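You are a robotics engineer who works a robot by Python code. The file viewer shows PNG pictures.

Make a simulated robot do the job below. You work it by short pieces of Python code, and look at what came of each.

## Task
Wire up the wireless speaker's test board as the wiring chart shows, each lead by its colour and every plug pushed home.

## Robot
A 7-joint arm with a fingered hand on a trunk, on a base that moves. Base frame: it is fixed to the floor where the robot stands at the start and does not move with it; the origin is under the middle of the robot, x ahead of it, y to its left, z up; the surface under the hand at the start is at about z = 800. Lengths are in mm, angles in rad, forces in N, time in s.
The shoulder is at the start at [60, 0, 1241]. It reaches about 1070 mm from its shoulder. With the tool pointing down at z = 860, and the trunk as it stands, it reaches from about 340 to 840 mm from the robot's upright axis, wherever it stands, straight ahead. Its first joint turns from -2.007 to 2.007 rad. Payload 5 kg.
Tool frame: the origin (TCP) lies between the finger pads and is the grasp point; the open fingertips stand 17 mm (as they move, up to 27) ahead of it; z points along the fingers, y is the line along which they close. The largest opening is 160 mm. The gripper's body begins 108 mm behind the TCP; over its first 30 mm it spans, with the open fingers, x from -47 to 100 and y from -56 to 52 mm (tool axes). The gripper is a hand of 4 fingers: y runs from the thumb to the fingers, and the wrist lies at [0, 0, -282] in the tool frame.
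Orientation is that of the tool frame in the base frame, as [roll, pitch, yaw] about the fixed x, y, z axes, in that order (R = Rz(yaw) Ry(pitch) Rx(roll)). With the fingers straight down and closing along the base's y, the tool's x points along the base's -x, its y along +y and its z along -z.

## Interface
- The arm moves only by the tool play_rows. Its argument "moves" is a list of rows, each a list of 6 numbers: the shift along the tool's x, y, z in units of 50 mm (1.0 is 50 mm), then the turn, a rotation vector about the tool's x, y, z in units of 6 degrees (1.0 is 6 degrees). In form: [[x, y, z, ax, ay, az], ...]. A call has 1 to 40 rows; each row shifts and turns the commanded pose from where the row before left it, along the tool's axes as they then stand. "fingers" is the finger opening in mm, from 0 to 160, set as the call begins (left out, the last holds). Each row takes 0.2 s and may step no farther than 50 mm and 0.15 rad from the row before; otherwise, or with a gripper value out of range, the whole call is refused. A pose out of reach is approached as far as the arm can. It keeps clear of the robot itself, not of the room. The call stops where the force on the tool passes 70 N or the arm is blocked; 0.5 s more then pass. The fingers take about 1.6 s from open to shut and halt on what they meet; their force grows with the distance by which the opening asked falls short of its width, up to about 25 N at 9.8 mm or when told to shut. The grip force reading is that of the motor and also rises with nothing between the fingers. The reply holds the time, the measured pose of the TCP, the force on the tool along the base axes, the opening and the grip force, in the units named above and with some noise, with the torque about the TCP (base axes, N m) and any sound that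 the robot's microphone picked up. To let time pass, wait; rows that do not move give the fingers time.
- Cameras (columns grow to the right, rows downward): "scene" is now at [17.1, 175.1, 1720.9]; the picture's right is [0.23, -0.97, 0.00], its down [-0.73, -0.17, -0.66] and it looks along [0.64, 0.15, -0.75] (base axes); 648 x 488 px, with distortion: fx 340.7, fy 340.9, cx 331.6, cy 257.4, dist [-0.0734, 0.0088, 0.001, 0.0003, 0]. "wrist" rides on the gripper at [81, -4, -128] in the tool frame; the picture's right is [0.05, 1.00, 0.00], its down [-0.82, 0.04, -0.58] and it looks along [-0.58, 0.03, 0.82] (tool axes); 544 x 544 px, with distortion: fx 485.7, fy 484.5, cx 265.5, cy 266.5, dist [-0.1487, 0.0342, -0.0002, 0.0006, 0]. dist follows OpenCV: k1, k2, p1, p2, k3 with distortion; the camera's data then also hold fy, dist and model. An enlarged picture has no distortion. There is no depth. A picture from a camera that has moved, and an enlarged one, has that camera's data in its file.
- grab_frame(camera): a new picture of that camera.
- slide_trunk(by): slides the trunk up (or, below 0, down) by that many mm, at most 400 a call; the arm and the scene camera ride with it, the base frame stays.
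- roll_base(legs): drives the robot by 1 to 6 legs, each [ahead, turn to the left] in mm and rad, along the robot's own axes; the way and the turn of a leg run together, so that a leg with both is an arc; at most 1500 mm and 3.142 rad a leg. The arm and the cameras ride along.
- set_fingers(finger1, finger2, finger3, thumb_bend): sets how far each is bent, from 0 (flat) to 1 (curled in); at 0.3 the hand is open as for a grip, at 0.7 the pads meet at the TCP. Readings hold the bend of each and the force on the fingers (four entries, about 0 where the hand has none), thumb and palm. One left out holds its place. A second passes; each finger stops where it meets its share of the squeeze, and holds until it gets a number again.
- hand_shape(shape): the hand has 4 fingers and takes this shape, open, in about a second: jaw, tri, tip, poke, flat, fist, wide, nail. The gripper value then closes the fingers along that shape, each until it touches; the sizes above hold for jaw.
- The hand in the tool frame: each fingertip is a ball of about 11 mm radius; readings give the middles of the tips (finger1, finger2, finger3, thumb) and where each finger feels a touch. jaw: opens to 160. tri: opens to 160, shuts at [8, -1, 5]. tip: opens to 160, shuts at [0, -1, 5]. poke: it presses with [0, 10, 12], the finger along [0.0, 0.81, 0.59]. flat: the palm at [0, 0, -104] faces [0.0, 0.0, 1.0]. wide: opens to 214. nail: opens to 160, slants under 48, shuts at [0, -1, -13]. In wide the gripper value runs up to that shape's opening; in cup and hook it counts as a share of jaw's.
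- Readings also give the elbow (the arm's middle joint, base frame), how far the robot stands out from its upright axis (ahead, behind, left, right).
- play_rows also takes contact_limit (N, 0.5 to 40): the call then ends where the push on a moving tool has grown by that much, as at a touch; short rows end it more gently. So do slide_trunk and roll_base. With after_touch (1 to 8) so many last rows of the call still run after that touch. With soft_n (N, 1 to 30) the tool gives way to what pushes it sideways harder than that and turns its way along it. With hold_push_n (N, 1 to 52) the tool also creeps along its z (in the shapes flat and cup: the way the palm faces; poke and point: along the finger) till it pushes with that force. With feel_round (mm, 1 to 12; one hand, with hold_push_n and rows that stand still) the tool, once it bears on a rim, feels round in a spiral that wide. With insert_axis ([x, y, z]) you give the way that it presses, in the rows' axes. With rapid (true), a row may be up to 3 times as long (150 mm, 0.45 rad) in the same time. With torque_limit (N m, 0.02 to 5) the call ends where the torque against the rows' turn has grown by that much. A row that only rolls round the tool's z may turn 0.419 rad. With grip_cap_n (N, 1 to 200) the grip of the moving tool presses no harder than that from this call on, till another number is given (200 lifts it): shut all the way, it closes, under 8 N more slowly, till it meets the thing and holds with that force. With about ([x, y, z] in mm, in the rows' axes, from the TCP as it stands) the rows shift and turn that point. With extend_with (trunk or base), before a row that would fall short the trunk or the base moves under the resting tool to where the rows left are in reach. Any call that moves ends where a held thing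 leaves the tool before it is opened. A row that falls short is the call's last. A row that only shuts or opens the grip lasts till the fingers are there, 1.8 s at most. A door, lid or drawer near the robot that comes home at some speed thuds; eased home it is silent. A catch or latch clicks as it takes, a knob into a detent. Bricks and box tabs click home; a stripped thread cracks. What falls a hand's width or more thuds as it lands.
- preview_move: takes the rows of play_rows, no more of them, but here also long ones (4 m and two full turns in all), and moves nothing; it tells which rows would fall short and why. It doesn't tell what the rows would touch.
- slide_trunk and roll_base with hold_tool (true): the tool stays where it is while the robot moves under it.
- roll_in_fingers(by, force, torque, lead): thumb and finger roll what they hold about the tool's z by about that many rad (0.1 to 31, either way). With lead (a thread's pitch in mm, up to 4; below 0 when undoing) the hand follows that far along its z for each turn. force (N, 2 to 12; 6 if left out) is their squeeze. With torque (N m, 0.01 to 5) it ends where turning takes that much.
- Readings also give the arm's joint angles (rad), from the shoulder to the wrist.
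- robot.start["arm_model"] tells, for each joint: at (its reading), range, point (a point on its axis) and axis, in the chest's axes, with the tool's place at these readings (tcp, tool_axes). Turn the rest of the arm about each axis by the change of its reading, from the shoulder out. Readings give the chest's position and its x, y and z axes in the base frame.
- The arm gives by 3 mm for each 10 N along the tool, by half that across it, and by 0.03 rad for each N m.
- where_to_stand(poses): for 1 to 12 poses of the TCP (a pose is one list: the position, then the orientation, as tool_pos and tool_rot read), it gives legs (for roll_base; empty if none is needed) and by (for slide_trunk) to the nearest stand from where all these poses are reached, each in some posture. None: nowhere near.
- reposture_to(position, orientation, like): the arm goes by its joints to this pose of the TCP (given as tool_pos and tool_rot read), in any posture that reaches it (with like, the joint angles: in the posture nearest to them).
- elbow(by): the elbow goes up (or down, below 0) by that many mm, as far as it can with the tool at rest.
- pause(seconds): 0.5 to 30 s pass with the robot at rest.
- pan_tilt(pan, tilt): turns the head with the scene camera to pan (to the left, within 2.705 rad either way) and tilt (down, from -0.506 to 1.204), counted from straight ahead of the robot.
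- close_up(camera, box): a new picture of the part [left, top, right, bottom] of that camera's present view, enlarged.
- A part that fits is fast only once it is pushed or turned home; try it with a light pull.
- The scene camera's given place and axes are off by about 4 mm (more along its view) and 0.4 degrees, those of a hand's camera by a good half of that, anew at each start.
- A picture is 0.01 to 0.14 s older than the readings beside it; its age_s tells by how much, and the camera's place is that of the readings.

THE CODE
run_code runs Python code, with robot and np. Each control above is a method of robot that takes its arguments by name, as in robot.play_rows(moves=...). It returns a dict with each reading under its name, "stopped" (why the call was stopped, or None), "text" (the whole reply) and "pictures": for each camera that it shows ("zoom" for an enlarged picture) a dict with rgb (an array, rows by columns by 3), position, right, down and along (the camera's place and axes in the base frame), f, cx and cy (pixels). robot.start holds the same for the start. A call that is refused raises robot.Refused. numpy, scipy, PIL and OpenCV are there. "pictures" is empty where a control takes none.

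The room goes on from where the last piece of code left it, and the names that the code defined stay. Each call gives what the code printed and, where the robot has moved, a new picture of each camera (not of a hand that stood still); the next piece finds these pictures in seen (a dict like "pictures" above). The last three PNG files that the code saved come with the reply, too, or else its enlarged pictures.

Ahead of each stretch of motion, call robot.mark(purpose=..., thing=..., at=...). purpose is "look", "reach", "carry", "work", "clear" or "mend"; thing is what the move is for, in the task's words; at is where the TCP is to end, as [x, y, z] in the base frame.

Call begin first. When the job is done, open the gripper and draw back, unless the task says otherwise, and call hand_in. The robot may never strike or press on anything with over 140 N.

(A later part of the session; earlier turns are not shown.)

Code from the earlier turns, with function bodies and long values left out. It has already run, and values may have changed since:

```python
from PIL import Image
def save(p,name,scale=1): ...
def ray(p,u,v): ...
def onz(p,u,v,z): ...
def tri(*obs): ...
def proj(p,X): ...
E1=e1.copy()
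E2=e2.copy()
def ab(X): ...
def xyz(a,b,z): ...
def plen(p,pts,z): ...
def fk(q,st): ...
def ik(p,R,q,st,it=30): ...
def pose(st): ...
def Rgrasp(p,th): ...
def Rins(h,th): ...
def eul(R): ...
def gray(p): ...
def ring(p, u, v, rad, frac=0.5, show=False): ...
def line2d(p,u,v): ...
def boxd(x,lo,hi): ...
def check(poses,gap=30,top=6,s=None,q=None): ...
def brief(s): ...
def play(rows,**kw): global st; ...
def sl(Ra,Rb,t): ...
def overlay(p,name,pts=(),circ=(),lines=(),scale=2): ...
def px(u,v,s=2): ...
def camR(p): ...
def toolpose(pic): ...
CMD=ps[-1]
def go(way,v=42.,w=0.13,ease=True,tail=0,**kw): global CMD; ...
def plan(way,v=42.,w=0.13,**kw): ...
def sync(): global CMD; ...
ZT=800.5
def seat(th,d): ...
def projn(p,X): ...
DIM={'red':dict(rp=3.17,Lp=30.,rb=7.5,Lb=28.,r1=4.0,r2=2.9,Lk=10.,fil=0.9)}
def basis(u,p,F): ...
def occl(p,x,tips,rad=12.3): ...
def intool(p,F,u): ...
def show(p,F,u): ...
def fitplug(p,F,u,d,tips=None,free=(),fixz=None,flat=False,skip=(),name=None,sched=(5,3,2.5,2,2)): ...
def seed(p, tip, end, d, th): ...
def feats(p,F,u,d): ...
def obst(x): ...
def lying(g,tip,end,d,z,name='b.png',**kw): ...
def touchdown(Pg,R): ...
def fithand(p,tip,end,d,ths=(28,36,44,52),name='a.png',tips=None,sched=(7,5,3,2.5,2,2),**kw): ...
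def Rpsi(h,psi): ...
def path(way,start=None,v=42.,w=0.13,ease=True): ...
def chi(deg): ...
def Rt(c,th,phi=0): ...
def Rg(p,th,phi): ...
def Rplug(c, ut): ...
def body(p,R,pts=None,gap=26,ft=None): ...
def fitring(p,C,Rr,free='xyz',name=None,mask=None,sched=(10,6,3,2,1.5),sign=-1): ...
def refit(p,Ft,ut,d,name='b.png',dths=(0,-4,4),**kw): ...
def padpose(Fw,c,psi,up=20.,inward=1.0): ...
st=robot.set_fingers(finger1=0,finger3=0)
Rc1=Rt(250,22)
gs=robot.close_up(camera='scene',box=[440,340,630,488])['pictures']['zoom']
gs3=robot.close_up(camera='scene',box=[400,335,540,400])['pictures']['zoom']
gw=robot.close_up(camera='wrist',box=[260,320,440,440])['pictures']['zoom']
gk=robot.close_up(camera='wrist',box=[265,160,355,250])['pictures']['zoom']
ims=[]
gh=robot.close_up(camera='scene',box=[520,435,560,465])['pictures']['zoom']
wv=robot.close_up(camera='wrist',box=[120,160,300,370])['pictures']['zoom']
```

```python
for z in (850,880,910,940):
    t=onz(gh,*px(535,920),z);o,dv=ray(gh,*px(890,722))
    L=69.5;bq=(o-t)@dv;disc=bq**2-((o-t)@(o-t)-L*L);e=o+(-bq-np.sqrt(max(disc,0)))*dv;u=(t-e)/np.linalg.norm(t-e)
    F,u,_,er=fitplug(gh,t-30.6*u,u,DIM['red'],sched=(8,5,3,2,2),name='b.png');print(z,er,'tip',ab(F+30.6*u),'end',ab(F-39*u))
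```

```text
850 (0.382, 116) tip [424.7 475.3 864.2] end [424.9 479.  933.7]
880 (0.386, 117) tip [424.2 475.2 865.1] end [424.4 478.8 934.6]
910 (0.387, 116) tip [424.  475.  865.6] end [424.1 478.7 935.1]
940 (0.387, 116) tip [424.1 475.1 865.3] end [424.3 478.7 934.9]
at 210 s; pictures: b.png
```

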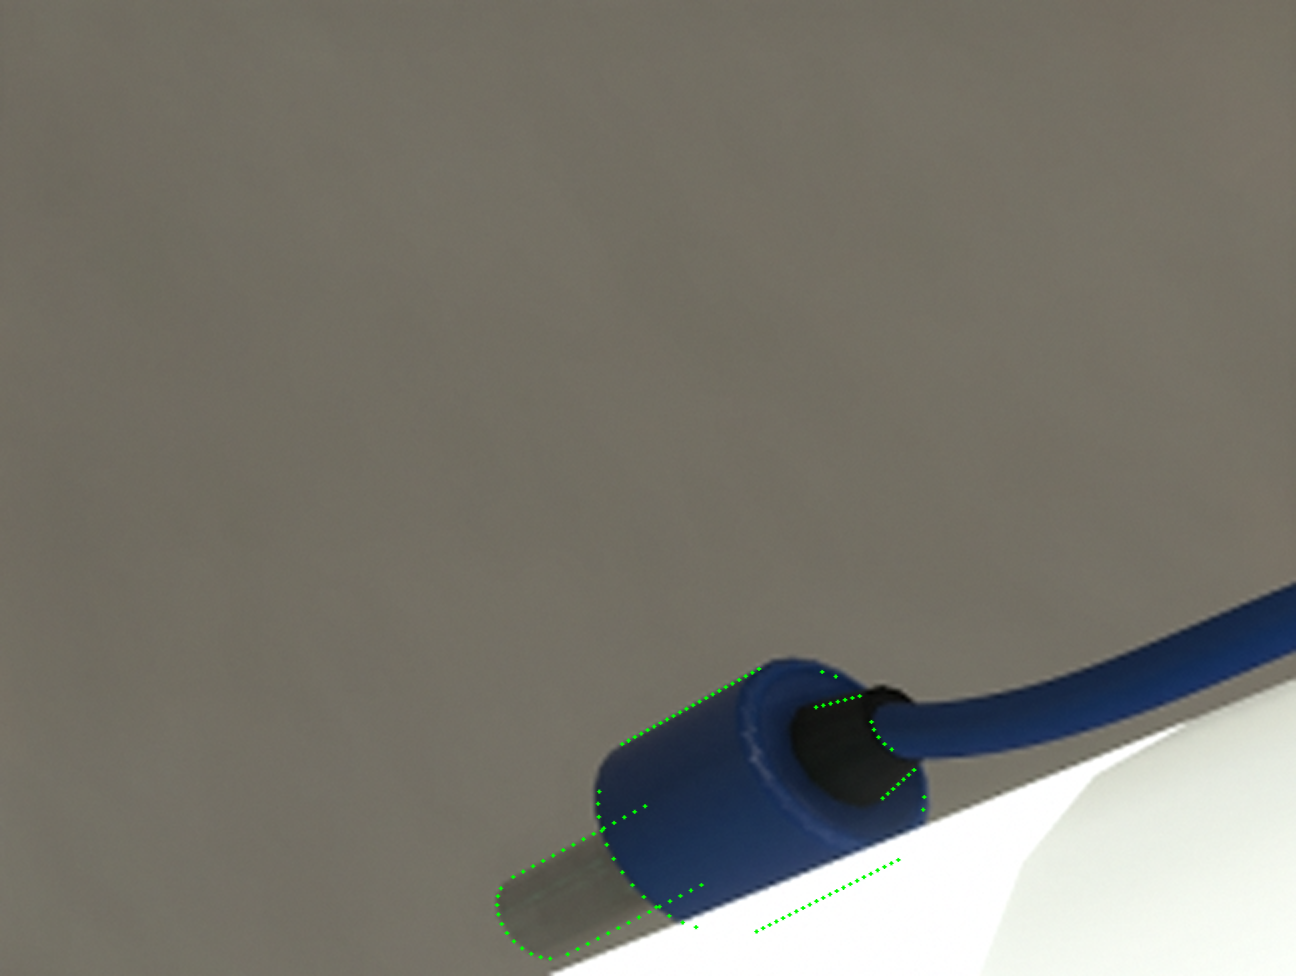

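```python
g=robot.close_up(camera='wrist',box=[135,70,405,340])['pictures']['zoom']
Ft,ut=fithand(g,(570,126),(487,1000),DIM['red'],ths=(-12,-20),name='b.png',sched=(8,5,3,2,2))
thh=np.degrees(np.arctan2(ut[2],ut[0]));sync()
Rrel=Rt(255,thh,4);Prel=xyz(498,522,809)-Rrel@(Ft-22*ut)
wayB=[(xyz(401,413,1262),Rc1),(xyz(415,462,1200),Rc1),(xyz(437,525,1140),Rc1),(xyz(462,585,1080),Rt(250,20)),(xyz(503,612,1005),Rt(252,14)),(xyz(528,600,930),Rt(255,2,2)),(xyz(515,565,868),Rt(255,thh*.6,4))]
q=plan(wayB,v=19,gap=8);check([(Prel,Rrel)],q=q,gap=8);print(ab(Prel),ab(Rrel@ut*100))
```

```text
-12 (0.529, 76)  tool F [26.56, -1.31, -33.41] theta -13.9 yaw 1.4 | world [ 394.   411.9 1357.7] u [-30.7 -75.3  58.2]
-20 (0.551, 73)  tool F [29.28, -1.27, -38.96] theta -17.7 yaw 1.2 | world [ 393.8  411.5 1363.9] u [-28.9 -71.7  63.5]
31 rows; ikerr 0.0 q [1.01, 1.03, 0.08, 1.88, 0.39, 0.23, -2.92] elbow [ 420.6  441.9 1519.5]
   [((54.6, 17), ('f1n', 'chart')), ((56.2, 28), ('f3', 'woofer')), ((56.6, 17), ('f1', 'chart')), ((57.8, 28), ('f3n', 'woofer')), ((69.0, 30), ('thm', 'table')), ((69.2, 30), ('th', 'table'))]
1 rows; ikerr 0.0001 q [1.3, 1.26, 0.27, 1.87, 0.36, -0.04, -3.0] elbow [ 475.6  355.7 1435.3]
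   [((-16.2, 0), ('thm', 'table')), ((-15.9, 0), ('th', 'table')), ((-15.8, 0), ('f2', 'table')), ((-13.3, 0), ('f1', 'table')), ((-6.1, 0), ('f1n', 'table')), ((-2.7, 0), ('f2m', 'table'))]
[497.5 534.4 783.2] [-28.3 -95.9   0.2]
at 210 s; pictures: b.png
```

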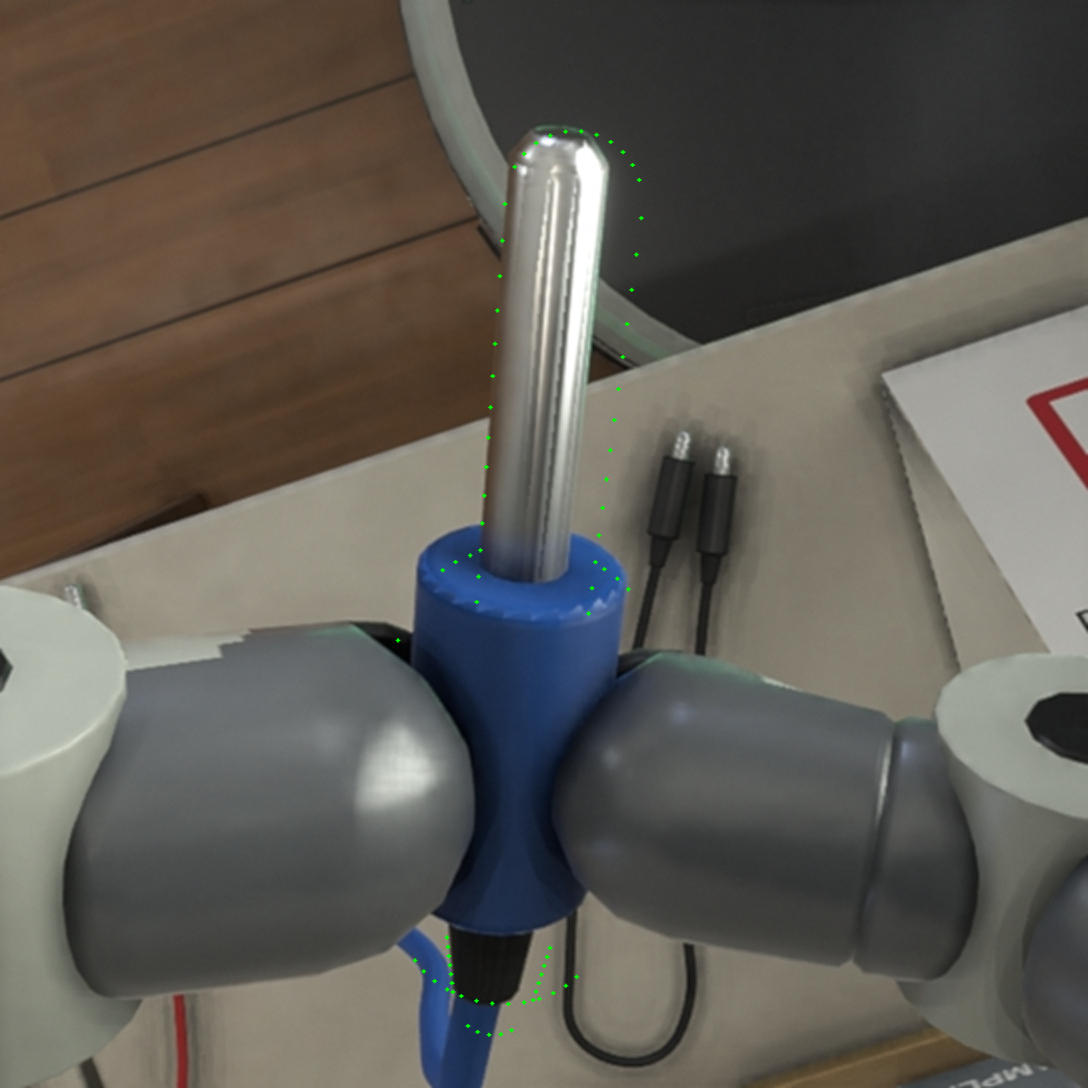

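```python
Ft,ut=fithand(g,(561,135),(483,1003),DIM['red'],ths=(4,0,-4,-8),name='b.png',sched=(4,3,2,2))
thh=np.degrees(np.arctan2(ut[2],ut[0]));print(Ft-16*ut)
for c_,t_ in ((255,thh),(245,thh),(245,thh+6)):
    Rrel=Rt(c_,t_,4);Prel=xyz(498,522,809)-Rrel@(Ft-22*ut)
    wayB=[(xyz(401,413,1262),Rc1),(xyz(415,462,1200),Rc1),(xyz(437,525,1140),Rc1),(xyz(462,585,1080),Rt(250,20)),(xyz(503,612,1005),Rt(c_,16)),(xyz(528,600,930),Rt(c_,10,2)),(xyz(515,565,868),Rt(c_,t_+5,4))]
    q=plan(wayB,v=19,gap=8);check([(Prel,Rrel)],q=q,gap=8);print(ab(Prel),ab(Rrel@ut*100))
```

```text
4 (0.571, 82)  tool F [15.09, -1.34, -6.54] theta 7.6 yaw 2.4 | world [ 394.3  412.6 1328.5] u [-37.8 -89.3  24.4]
0 (0.563, 84)  tool F [15.12, -1.36, -6.79] theta 7.6 yaw 2.4 | world [ 394.3  412.6 1328.8] u [-37.8 -89.3  24.3]
-4 (0.57, 84)  tool F [15.08, -1.36, -6.75] theta 7.8 yaw 2.4 | world [ 394.3  412.7 1328.7] u [-37.8 -89.4  24. ]
-8 (0.567, 80)  tool F [16.03, -1.53, -9.42] theta 5.5 yaw 2.4 | world [ 394.5  412.7 1331.6] u [-37.5 -88.5  27.8]
[-0.7 -2.  -8.9]
31 rows; ikerr 0.0 q [0.59, 1.14, -0.28, 1.63, 0.12, 0.74, -2.66] elbow [ 353.1  563.1 1480.6]
   [((49.0, 28), ('f3', 'woofer')), ((49.7, 28), ('f3n', 'woofer')), ((54.5, 17), ('f1n', 'chart')), ((56.5, 17), ('f1', 'chart')), ((60.9, 29), ('f3n', 'amp')), ((62.2, 29), ('f3', 'amp'))]
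1 rows; ikerr 0.0 q [0.75, 1.22, -0.17, 1.74, 0.26, 0.41, -2.73] elbow [ 396.   528.1 1453.2]
   [((1.5, 0), ('thm', 'table')), ((1.7, 0), ('th', 'table')), ((1.8, 0), ('f2', 'table')), ((7.5, 0), ('f3', 'table')), ((15.1, 0), ('f2m', 'table')), ((15.4, 0), ('f1', 'table'))]
[493.2 515.1 800.4] [-30.  -95.4   0.3]
31 rows; ikerr 0.0 q [0.59, 1.15, -0.3, 1.61, 0.19, 0.77, -2.58] elbow [ 355.9  561.7 1477.8]
   [((33.7, 28), ('f3', 'woofer')), ((33.9, 28), ('f3n', 'woofer')), ((48.8, 30), ('f3n', 'amp')), ((52.1, 30), ('f3', 'amp')), ((54.8, 17), ('f1n', 'chart')), ((56.8, 17), ('f1', 'chart'))]
1 rows; ikerr 0.0 q [0.75, 1.22, -0.18, 1.74, 0.34, 0.44, -2.65] elbow [ 396.6  527.8 1452.3]
   [((1.5, 0), ('thm', 'table')), ((1.7, 0), ('th', 'table')), ((1.8, 0), ('f2', 'table')), ((7.5, 0), ('f3', 'table')), ((15.1, 0), ('f2m', 'table')), ((15.4, 0), ('f1', 'table'))]
[492.  516.1 800.4] [-46.1 -88.8   0.3]
31 rows; ikerr 0.0 q [0.55, 1.21, -0.35, 1.51, 0.1, 0.94, -2.55] elbow [ 348.6  577.4 1456. ]
   [((32.2, 28), ('f3n', 'woofer')), ((32.3, 28), ('f3', 'woofer')), ((46.5, 30), ('f3n', 'amp')), ((50.2, 30), ('f3', 'amp')), ((54.8, 17), ('f1n', 'chart')), ((55.5, 30), ('f3', 'board'))]
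1 rows; ikerr 0.0 q [0.66, 1.26, -0.26, 1.66, 0.25, 0.6, -2.59] elbow [ 379.2  554.  1436.5]
   [((2.0, 0), ('thm', 'table')), ((2.3, 0), ('th', 'table')), ((2.4, 0), ('f2', 'table')), ((5.0, 0), ('f3', 'table')), ((12.3, 0), ('f3n', 'table')), ((15.5, 0), ('f2m', 'table'))]
[491.7 515.3 801.3] [-45.2 -88.6  10.7]
at 210 s; pictures: b.png
```

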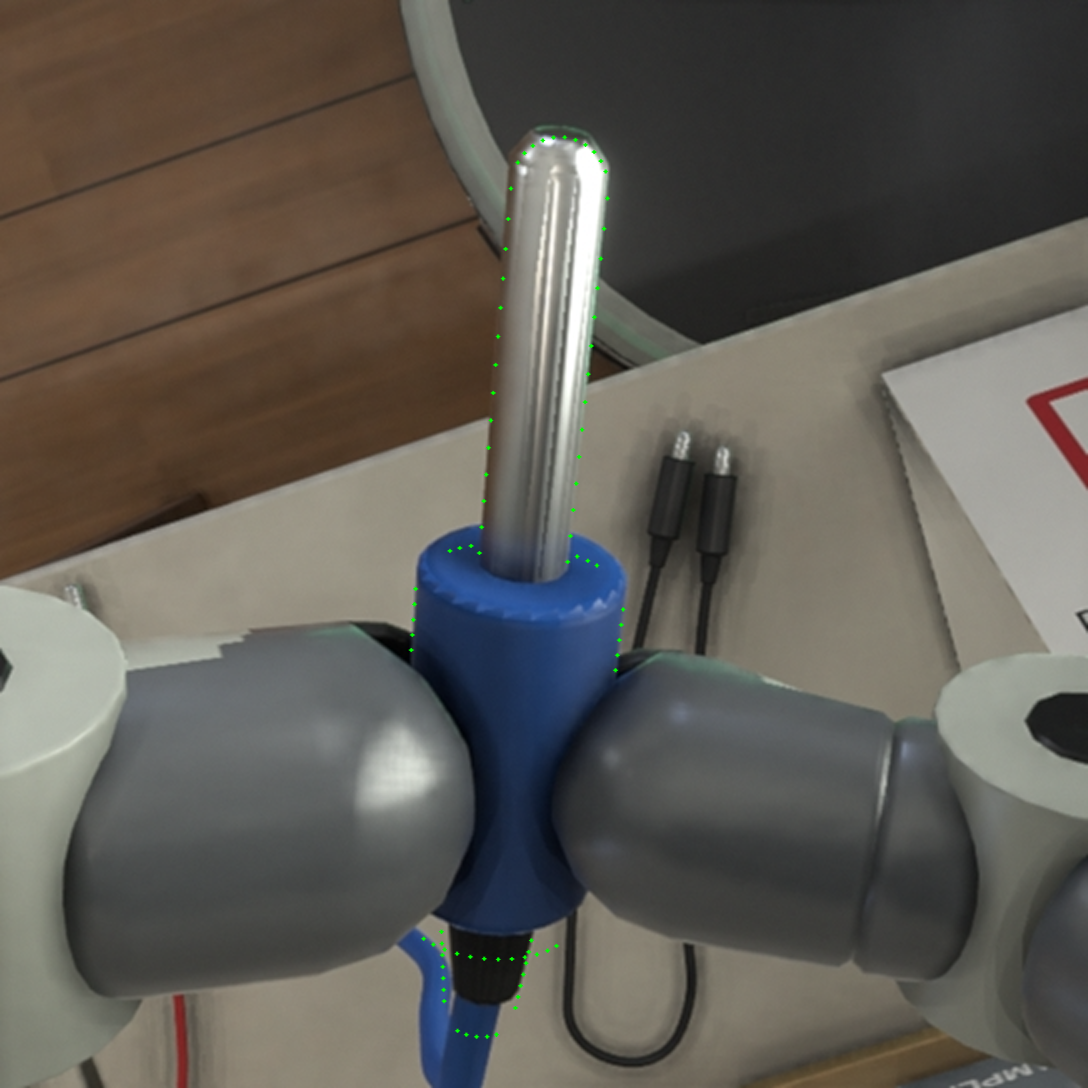

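```python
c_=252;Rrel=Rt(c_,3,4);Prel=xyz(498,522,809)-Rrel@np.array([-6,-2,-9.])
wayB=[(xyz(401,413,1262),Rc1),(xyz(415,462,1200),Rc1),(xyz(437,525,1140),Rc1),(xyz(462,585,1080),Rt(250,20)),(xyz(503,612,1005),Rt(c_,16)),(xyz(528,600,930),Rt(c_,10,2)),(xyz(515,565,868),Rt(c_,7,4))]
sync()
robot.mark(purpose='carry',thing='blue lead, to the free side of the table',at=Prel.tolist())
go(wayB,v=19,ease=2)
gs=robot.close_up(camera='scene',box=[470,350,630,488])['pictures']['zoom'];save(gs,'c.png',1.5)
```

```text
t 216.4 stop None abz [516.3 562.9 869. ] F [0.0, 0.3, -0.5] M [0.0, -0.04, 0.0] gap 7.3 grip 20.4 ff [0.0, 15.1, 0.0, 0.0, 15.7, 0.1]
  tips [[29.9, 95.3, 4.6], [-1.3, 13.1, -13.1], [-30.5, 93.8, 5.0], [0.7, -15.5, -15.1]] q [0.679, 1.093, -0.204, 1.709, 0.188, 0.595, -2.648] elbow [ 369.9  537.  1497.6]
  >> touch: [-, [2.2, 5.3, -9.4], -, [-1.6, -6.8, -11.5]]
  >> joints allow a turn about the tool's z of: [6.283, -1.222]
at 216 s; pictures: scene, wrist, c.png
```

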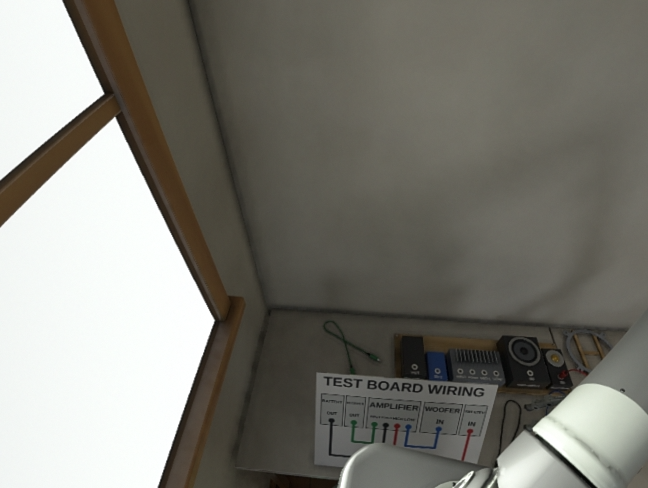

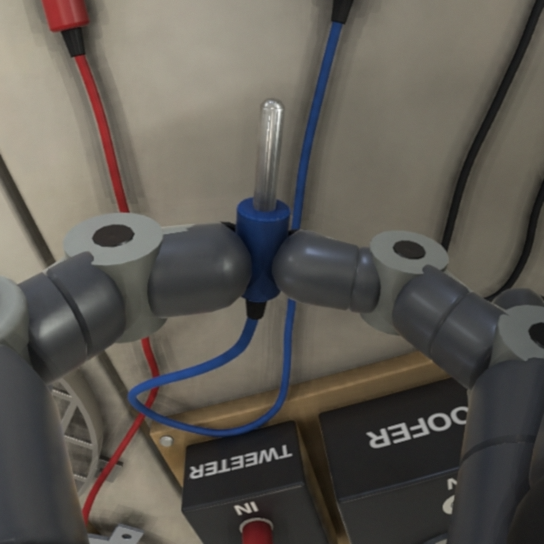

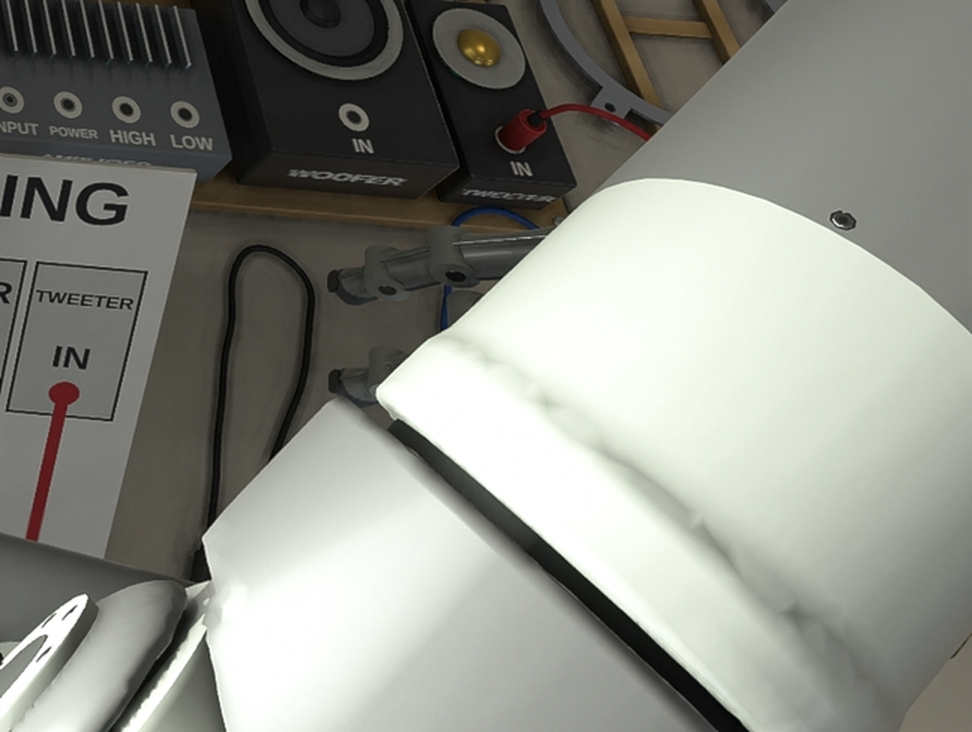

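```python
w=seen['wrist']
for n,pts,z in (('blue2 boot/cord',((337,22),(312,120),(298,220),(290,310),(284,400)),803),('red',((68,28),(77,55),(110,150),(124,210),(148,350),(153,385)),804),('black R',((540,5),(490,120),(447,240)),802),('black L',((541,190),(505,290)),802)):
    print(n,[ab(onz(w,*p_,z))[:2].tolist() for p_ in pts])
print('red2 body rear',ab(onz(w,68,28,808)),'blue2 boot',ab(onz(w,337,22,808)))
```

```text
blue2 boot/cord [[467.46360133426265, 510.99574744732035], [485.7330635099291, 545.9807588936103], [501.96012828614136, 588.3039035562018], [517.1275680635438, 634.716415750181], [534.9371638887071, 693.3998075751756]]
red [[567.1404037901897, 484.07412951796306], [567.7174914412077, 494.4410631755344], [569.7434926534632, 533.6986196747746], [574.3836138845761, 560.4648748912621], [593.1820697732097, 635.6169984778212], [599.8294538458857, 658.760154828204]]
black R [[382.0365762763582, 523.1504936117153], [408.46774380977433, 566.398718020361], [434.0074749603008, 620.0507889194191]]
black L [[384.2395908915167, 607.075517731019], [404.44517546429546, 659.68712583428]]
red2 body rear [566.  484.3 808. ] blue2 boot [468.5 510.7 808. ]
at 216 s; pictures: none, as the robot has not moved
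```

```python
c_=249;Rrel=Rt(c_,3,4);Gt=xyz(507,528,809);Prel=Gt-Rrel@np.array([-6,-2,-9.])
R8=Rt(c_-3,48,9);Pg=Gt-[0,0,1]-R8@seat(48,8.3);q=check([(Prel,Rrel)],gap=8);check([(Pg+[0,0,20],sl(Rrel,R8,.5)),(Pg+[0,0,20],R8),(Pg,R8)],q=q,top=12,gap=24)
sync()
go([(Prel+[0,0,16]+8*E2,Rrel)],v=16,fingers=0,grip_cap_n=5)
sync();T=np.array(st['fingertips']);low=min((Prel+Rrel@T[k])[2]-11 for k in(0,2));print('free tips would be at',low)
go([(Prel+[0,0,max(0.5,ZT+1-low)],Rrel)],v=7,contact_limit=5)
robot.mark(purpose='clear',thing='blue lead, first plug',at=list(Prel+[0,0,20]))
play([[0]*6],fingers=24)
g=robot.close_up(camera='wrist',box=[135,70,405,340])['pictures']['zoom']; save(g,'a.png',2)
```

```text
1 rows; ikerr 0.0 q [0.84, 1.19, -0.1, 1.76, 0.31, 0.34, -2.7] elbow [ 412.7  499.2 1458.5]
   [((1.6, 0), ('thm', 'table')), ((1.8, 0), ('th', 'table')), ((1.9, 0), ('f2', 'table')), ((10.0, 0), ('f3', 'table')), ((13.1, 0), ('f1', 'table')), ((15.3, 0), ('f2m', 'table'))]
3 rows; ikerr 0.0001 q [0.54, 1.71, -0.5, 0.83, -0.27, 1.79, -2.77] elbow [ 352.5  576.4 1263.8]
   [((-2.0, 2), ('thm', 'table')), ((1.2, 2), ('th', 'table')), ((2.4, 2), ('f3', 'table')), ((7.1, 2), ('f2', 'table')), ((7.8, 2), ('f3n', 'table')), ((13.8, 2), ('thk', 'table')), ((15.2, 2), ('box', 'tweeter')), ((18.0, 2), ('f2m', 'table')), ((30.5, 2), ('palm', 'grille')), ((37.6, 2), ('thb', 'grille')), ((39.4, 2), ('thb', 'table')), ((41.1, 2), ('hand', 'tweeter'))]
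t 217.9 stop None abz [502.1 529.2 815.5] F [-0.1, 0.0, -0.9] M [0.0, -0.01, 0.0] gap 7.3 grip 5.2 ff [0.0, 4.3, 0.0, 0.0, 4.5, 0.1]
  tips [[30.3, 96.4, 4.2], [-1.3, 13.1, -13.1], [-30.0, 95.8, 3.9], [0.5, -18.1, -12.8]] q [0.848, 1.168, -0.077, 1.772, 0.243, 0.349, -2.642] elbow [ 412.3  495.4 1473.3]
  >> touch: [-, [1.9, 4.2, -7.8], -, [-0.2, -7.8, -10.2]]
  >> joints allow a turn about the tool's z of: [6.283, -1.396]
free tips would be at 790.7182395767157
t 218.9 stop None abz [502.8 524.1 810.5] F [0.9, 0.0, 0.8] M [-0.04, -0.01, 0.0] gap 7.2 grip 4.8 ff [0.0, 4.1, 0.1, 0.1, 4.4, 0.1]
  tips [[30.3, 99.2, 1.4], [-0.2, 13.1, -12.7], [-30.5, 99.5, 2.0], [-1.2, -16.3, -14.0]] q [0.853, 1.176, -0.082, 1.772, 0.243, 0.344, -2.637] elbow [ 412.3  496.7 1467.3]
  >> touch: [-, [0.9, 4.8, -8.9], -, [0.4, -7.8, -9.8]]
  >> joints allow a turn about the tool's z of: [6.283, -1.396]
t 220.2 stop None abz [502.9 524.1 810.3] F [-0.9, 0.6, -0.6] M [-0.03, 0.0, -0.03] gap 23.6 grip 0.0 ff [0.1, 0.0, 0.1, 0.0, 0.1, 0.0]
  tips [[30.5, 124.3, -15.0], [0.1, 22.4, -11.8], [-29.9, 125.2, -15.7], [0.3, -25.6, -13.7]] q [0.852, 1.176, -0.082, 1.77, 0.243, 0.346, -2.637] elbow [ 412.3  496.7 1467.3]
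  >> mean force: [-0.13, 0.09, -0.08]
  >> joints allow a turn about the tool's z of: [6.283, -1.396]
at 220 s; pictures: scene, wrist, a.png
```

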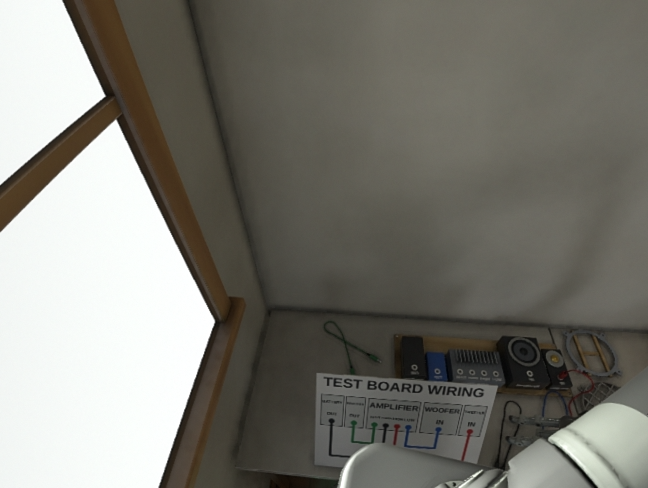

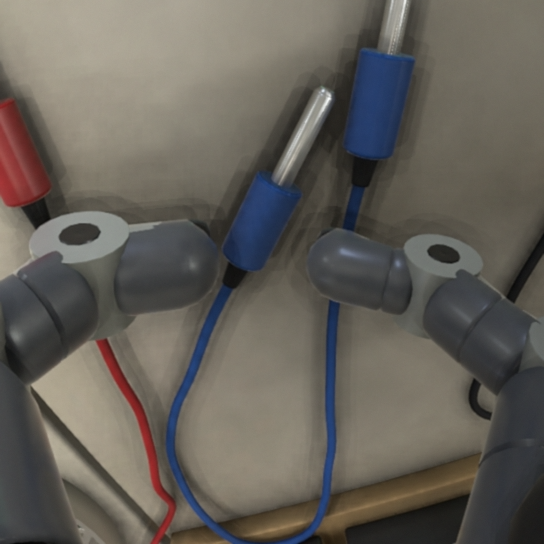

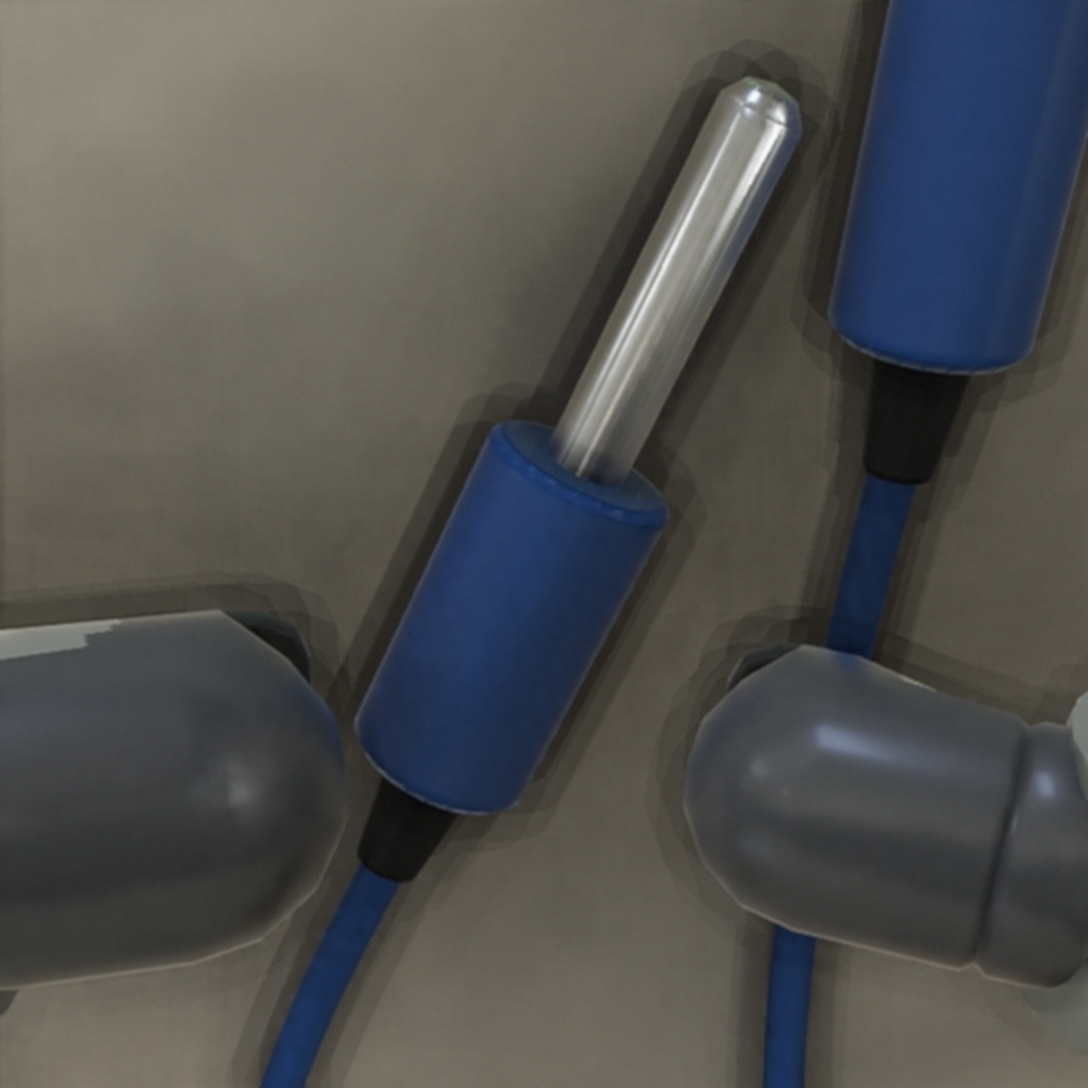

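```python
F,u=lying(g,(770,82),(384,872),DIM['red'],808)
cb=np.degrees(np.arctan2(u@E2,u@E1))%360;print(cb)
w=seen['wrist']
for n,pts,z in (('blue2 cord',((358,190),(334,310),(330,430),(320,520)),803),('red',((10,105),(28,200),(40,225),(103,345),(150,450),(170,505)),806),('black R',((540,245),(515,290),(474,395)),802)):
    print(n,[ab(onz(w,*p_,z))[:2].round().tolist() for p_ in pts])
for dc in (0,6):
    R8=Rt(cb+dc,48,9);Pg=F-22*u-R8@seat(48,8.3)
    q=check([(Pg+[0,0,26],sl(CMD[1],R8,.5)),(Pg+[0,0,24],R8),(Pg,R8)],top=12,gap=24)
    print({n:ab(Pg+R8@np.array(c_)).round().tolist() for n,c_ in dict(f3=(-30,124,-14),f2=(0,22,-12),f2k=(0,45,-22),th=(0,-25,-14),thm=(0,-50,-17),box=(-55,-10,-185)).items()})
```

```text
len 70.0/69.5 (0.384, 118) [492.6 506.1 808. ] yaw 170.8
226.96131081308394
blue2 cord [[470.0, 519.0], [489.0, 562.0], [507.0, 628.0], [530.0, 702.0]]
red [[556.0, 458.0], [566.0, 485.0], [567.0, 494.0], [572.0, 545.0], [584.0, 606.0], [595.0, 650.0]]
black R [[410.0, 563.0], [420.0, 580.0], [441.0, 634.0]]
3 rows; ikerr 0.0 q [0.7, 1.75, -0.43, 0.71, -0.26, 1.93, -2.65] elbow [ 390.3  532.5 1253.8]
   [((-2.0, 2), ('thm', 'table')), ((1.2, 2), ('th', 'table')), ((2.4, 2), ('f3', 'table')), ((7.1, 2), ('f2', 'table')), ((7.8, 2), ('f3n', 'table')), ((13.8, 2), ('thk', 'table')), ((18.0, 2), ('f2m', 'table')), ((20.5, 2), ('palm', 'grille')), ((36.6, 2), ('hand', 'grille')), ((39.4, 2), ('thb', 'table')), ((40.0, 2), ('f3n', 'board')), ((40.6, 2), ('box', 'grille'))]
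{'f3': [429.0, 623.0, 814.0], 'f2': [491.0, 536.0, 819.0], 'f2k': [480.0, 556.0, 829.0], 'th': [526.0, 505.0, 813.0], 'thm': [546.0, 490.0, 811.0], 'box': [635.0, 627.0, 888.0]}
3 rows; ikerr 0.0 q [0.66, 1.74, -0.44, 0.74, -0.28, 1.89, -2.69] elbow [ 381.2  544.9 1257.4]
   [((-2.0, 2), ('thm', 'table')), ((1.2, 2), ('th', 'table')), ((2.4, 2), ('f3', 'table')), ((7.1, 2), ('f2', 'table')), ((7.8, 2), ('f3n', 'table')), ((13.8, 2), ('thk', 'table')), ((18.0, 2), ('f2m', 'table')), ((22.2, 2), ('palm', 'grille')), ((39.4, 2), ('thb', 'table')), ((39.6, 2), ('hand', 'grille')), ((40.6, 2), ('box', 'grille')), ((41.2, 2), ('thb', 'grille'))]
{'f3': [419.0, 614.0, 814.0], 'f2': [489.0, 534.0, 819.0], 'f2k': [477.0, 553.0, 829.0], 'th': [527.0, 507.0, 813.0], 'thm': [549.0, 494.0, 811.0], 'box': [624.0, 640.0, 888.0]}
at 220 s; pictures: b.png
```

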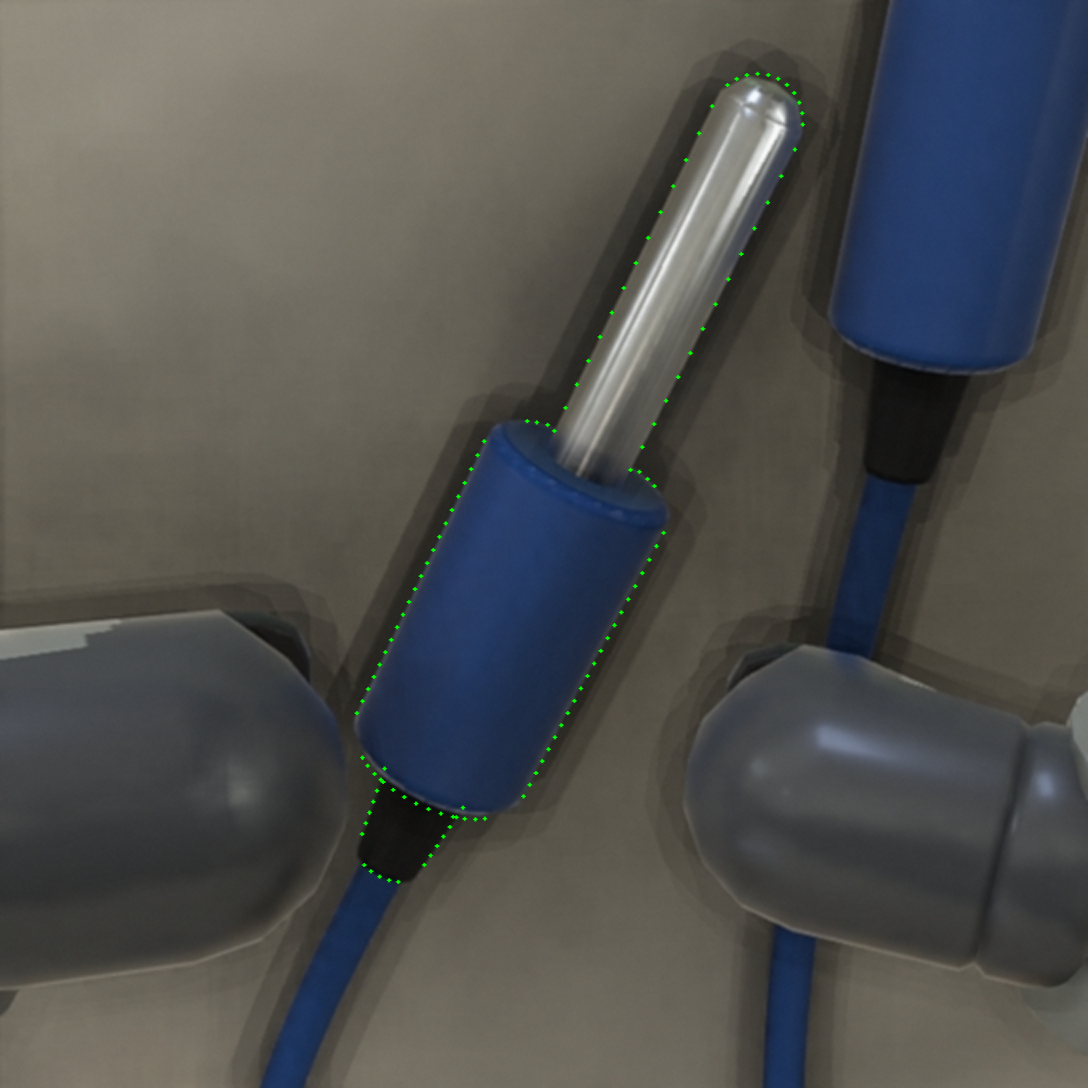

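```python
sync()
R8=Rt(cb-2,48,9);Pg=F-22*u-R8@seat(48,8.3)
way=[(Pg+[0,0,24],sl(CMD[1],R8,.45)),(Pg+[0,0,22],R8)]
plan(way,w=0.14,gap=22)
robot.mark(purpose='reach',thing='blue lead, first plug',at=list(Pg))
go(way,w=0.14,fingers=21)
g=robot.close_up(camera='wrist',box=[135,130,375,370])['pictures']['zoom']; save(g,'a.png',2)
```

```text
7 rows; ikerr 0.0 q [0.72, 1.67, -0.37, 0.8, -0.29, 1.9, -2.62] elbow [ 398.   533.7 1282.1]
   [((14.8, 0), ('thm', 'table')), ((15.5, 0), ('th', 'table')), ((17.4, 0), ('f2', 'table')), ((24.4, 6), ('f3', 'table')), ((29.8, 6), ('f3n', 'table')), ((31.1, 0), ('f2m', 'table'))]
t 222.0 stop None abz [498.7 516.2 831.1] F [0.1, 1.3, -0.5] M [0.01, 0.04, 0.02] gap 20.7 grip 0.0 ff [0.0, 0.1, 0.1, 0.1, 0.0, 0.0]
  tips [[30.5, 124.3, -15.0], [0.4, 20.9, -12.4], [-29.7, 123.7, -14.8], [-0.2, -23.3, -13.9]] q [0.726, 1.655, -0.346, 0.82, -0.314, 1.887, -2.595] elbow [ 401.2  535.5 1288. ]
  >> joints allow a turn about the tool's z of: [3.491, -0.524]
at 222 s; pictures: scene, wrist, a.png
```

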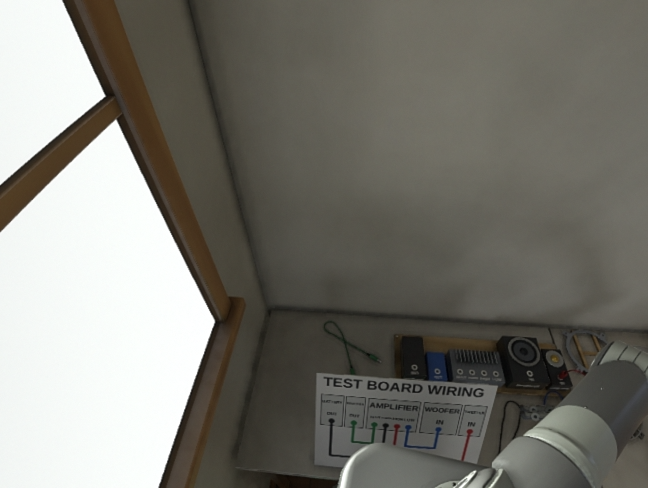

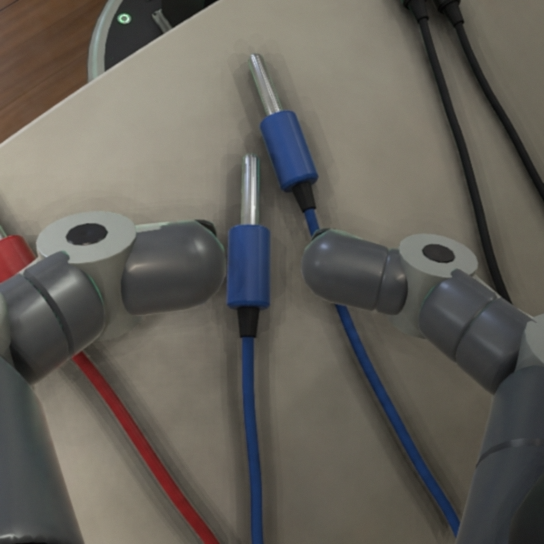

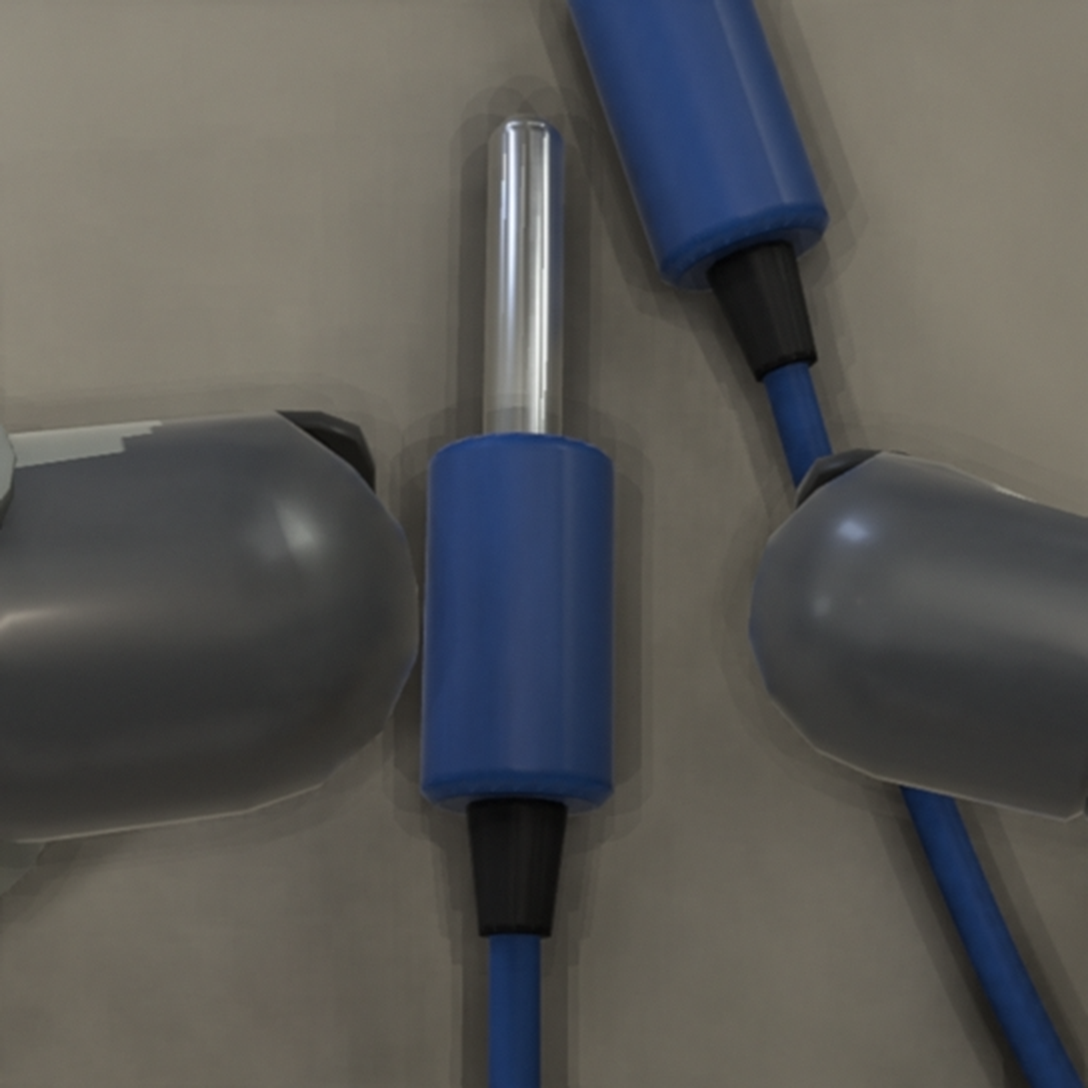

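```python
F,u=lying(g,(527,114),(515,932),DIM['red'],808)
cb=np.degrees(np.arctan2(u@E2,u@E1))%360;print(cb)
R8=Rt(cb-2,48,9.5);Pg=F-22*u-R8@seat(48,8.3)
touchdown(Pg,R8)
g=robot.close_up(camera='wrist',box=[135,110,375,350])['pictures']['zoom']; save(g,'a.png',2)
```

```text
len 69.0/69.5 (0.331, 118) [493.  507.2 808. ] yaw 170.3
226.4483967218629
t 222.9 stop None abz [500.7 517.4 811.1] F [-0.5, 0.2, 0.0] M [-0.03, 0.02, -0.02] gap 20.7 grip 0.0 ff [0.1, 0.0, 0.0, 0.0, 0.2, 0.0]
  tips [[30.5, 124.3, -15.0], [0.4, 20.9, -12.4], [-29.7, 123.7, -14.8], [-0.2, -23.3, -13.9]] q [0.754, 1.731, -0.342, 0.709, -0.332, 1.937, -2.608] elbow [ 399.7  519.4 1258.9]
  >> joints allow a turn about the tool's z of: [3.142, -0.524]
t 224.4 stop stopped in row 4: the force on the tool changed by as much as was asked; the commanded pose now lies on the row's line, as far along as the tool got abz [501.3 518.  808.8] F [0.6, 0.0, 1.6] M [-0.08, -0.04, 0.01] gap 20.6 grip 0.0 ff [0.0, 0.0, 0.0, 0.0, 1.9, 0.1]
  tips [[30.5, 124.3, -15.0], [0.4, 20.9, -12.4], [-29.7, 123.7, -14.8], [-0.2, -23.3, -13.9]] q [0.756, 1.74, -0.34, 0.693, -0.333, 1.941, -2.606] elbow [ 402.1  517.6 1255.7]
  >> touch: [-, -, -, [-7.5, -25.6, -1.9]]
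  >> joints allow a turn about the tool's z of: [2.967, -0.524]
  >> stopped in row 4: the force on the tool changed by as much as was asked; the commanded pose now lies on the row's line, as far along as the tool got
[500.5 516.7 806.8] [499.8 517.  807.3]
at 224 s; pictures: scene, wrist, b.png, a.png
```

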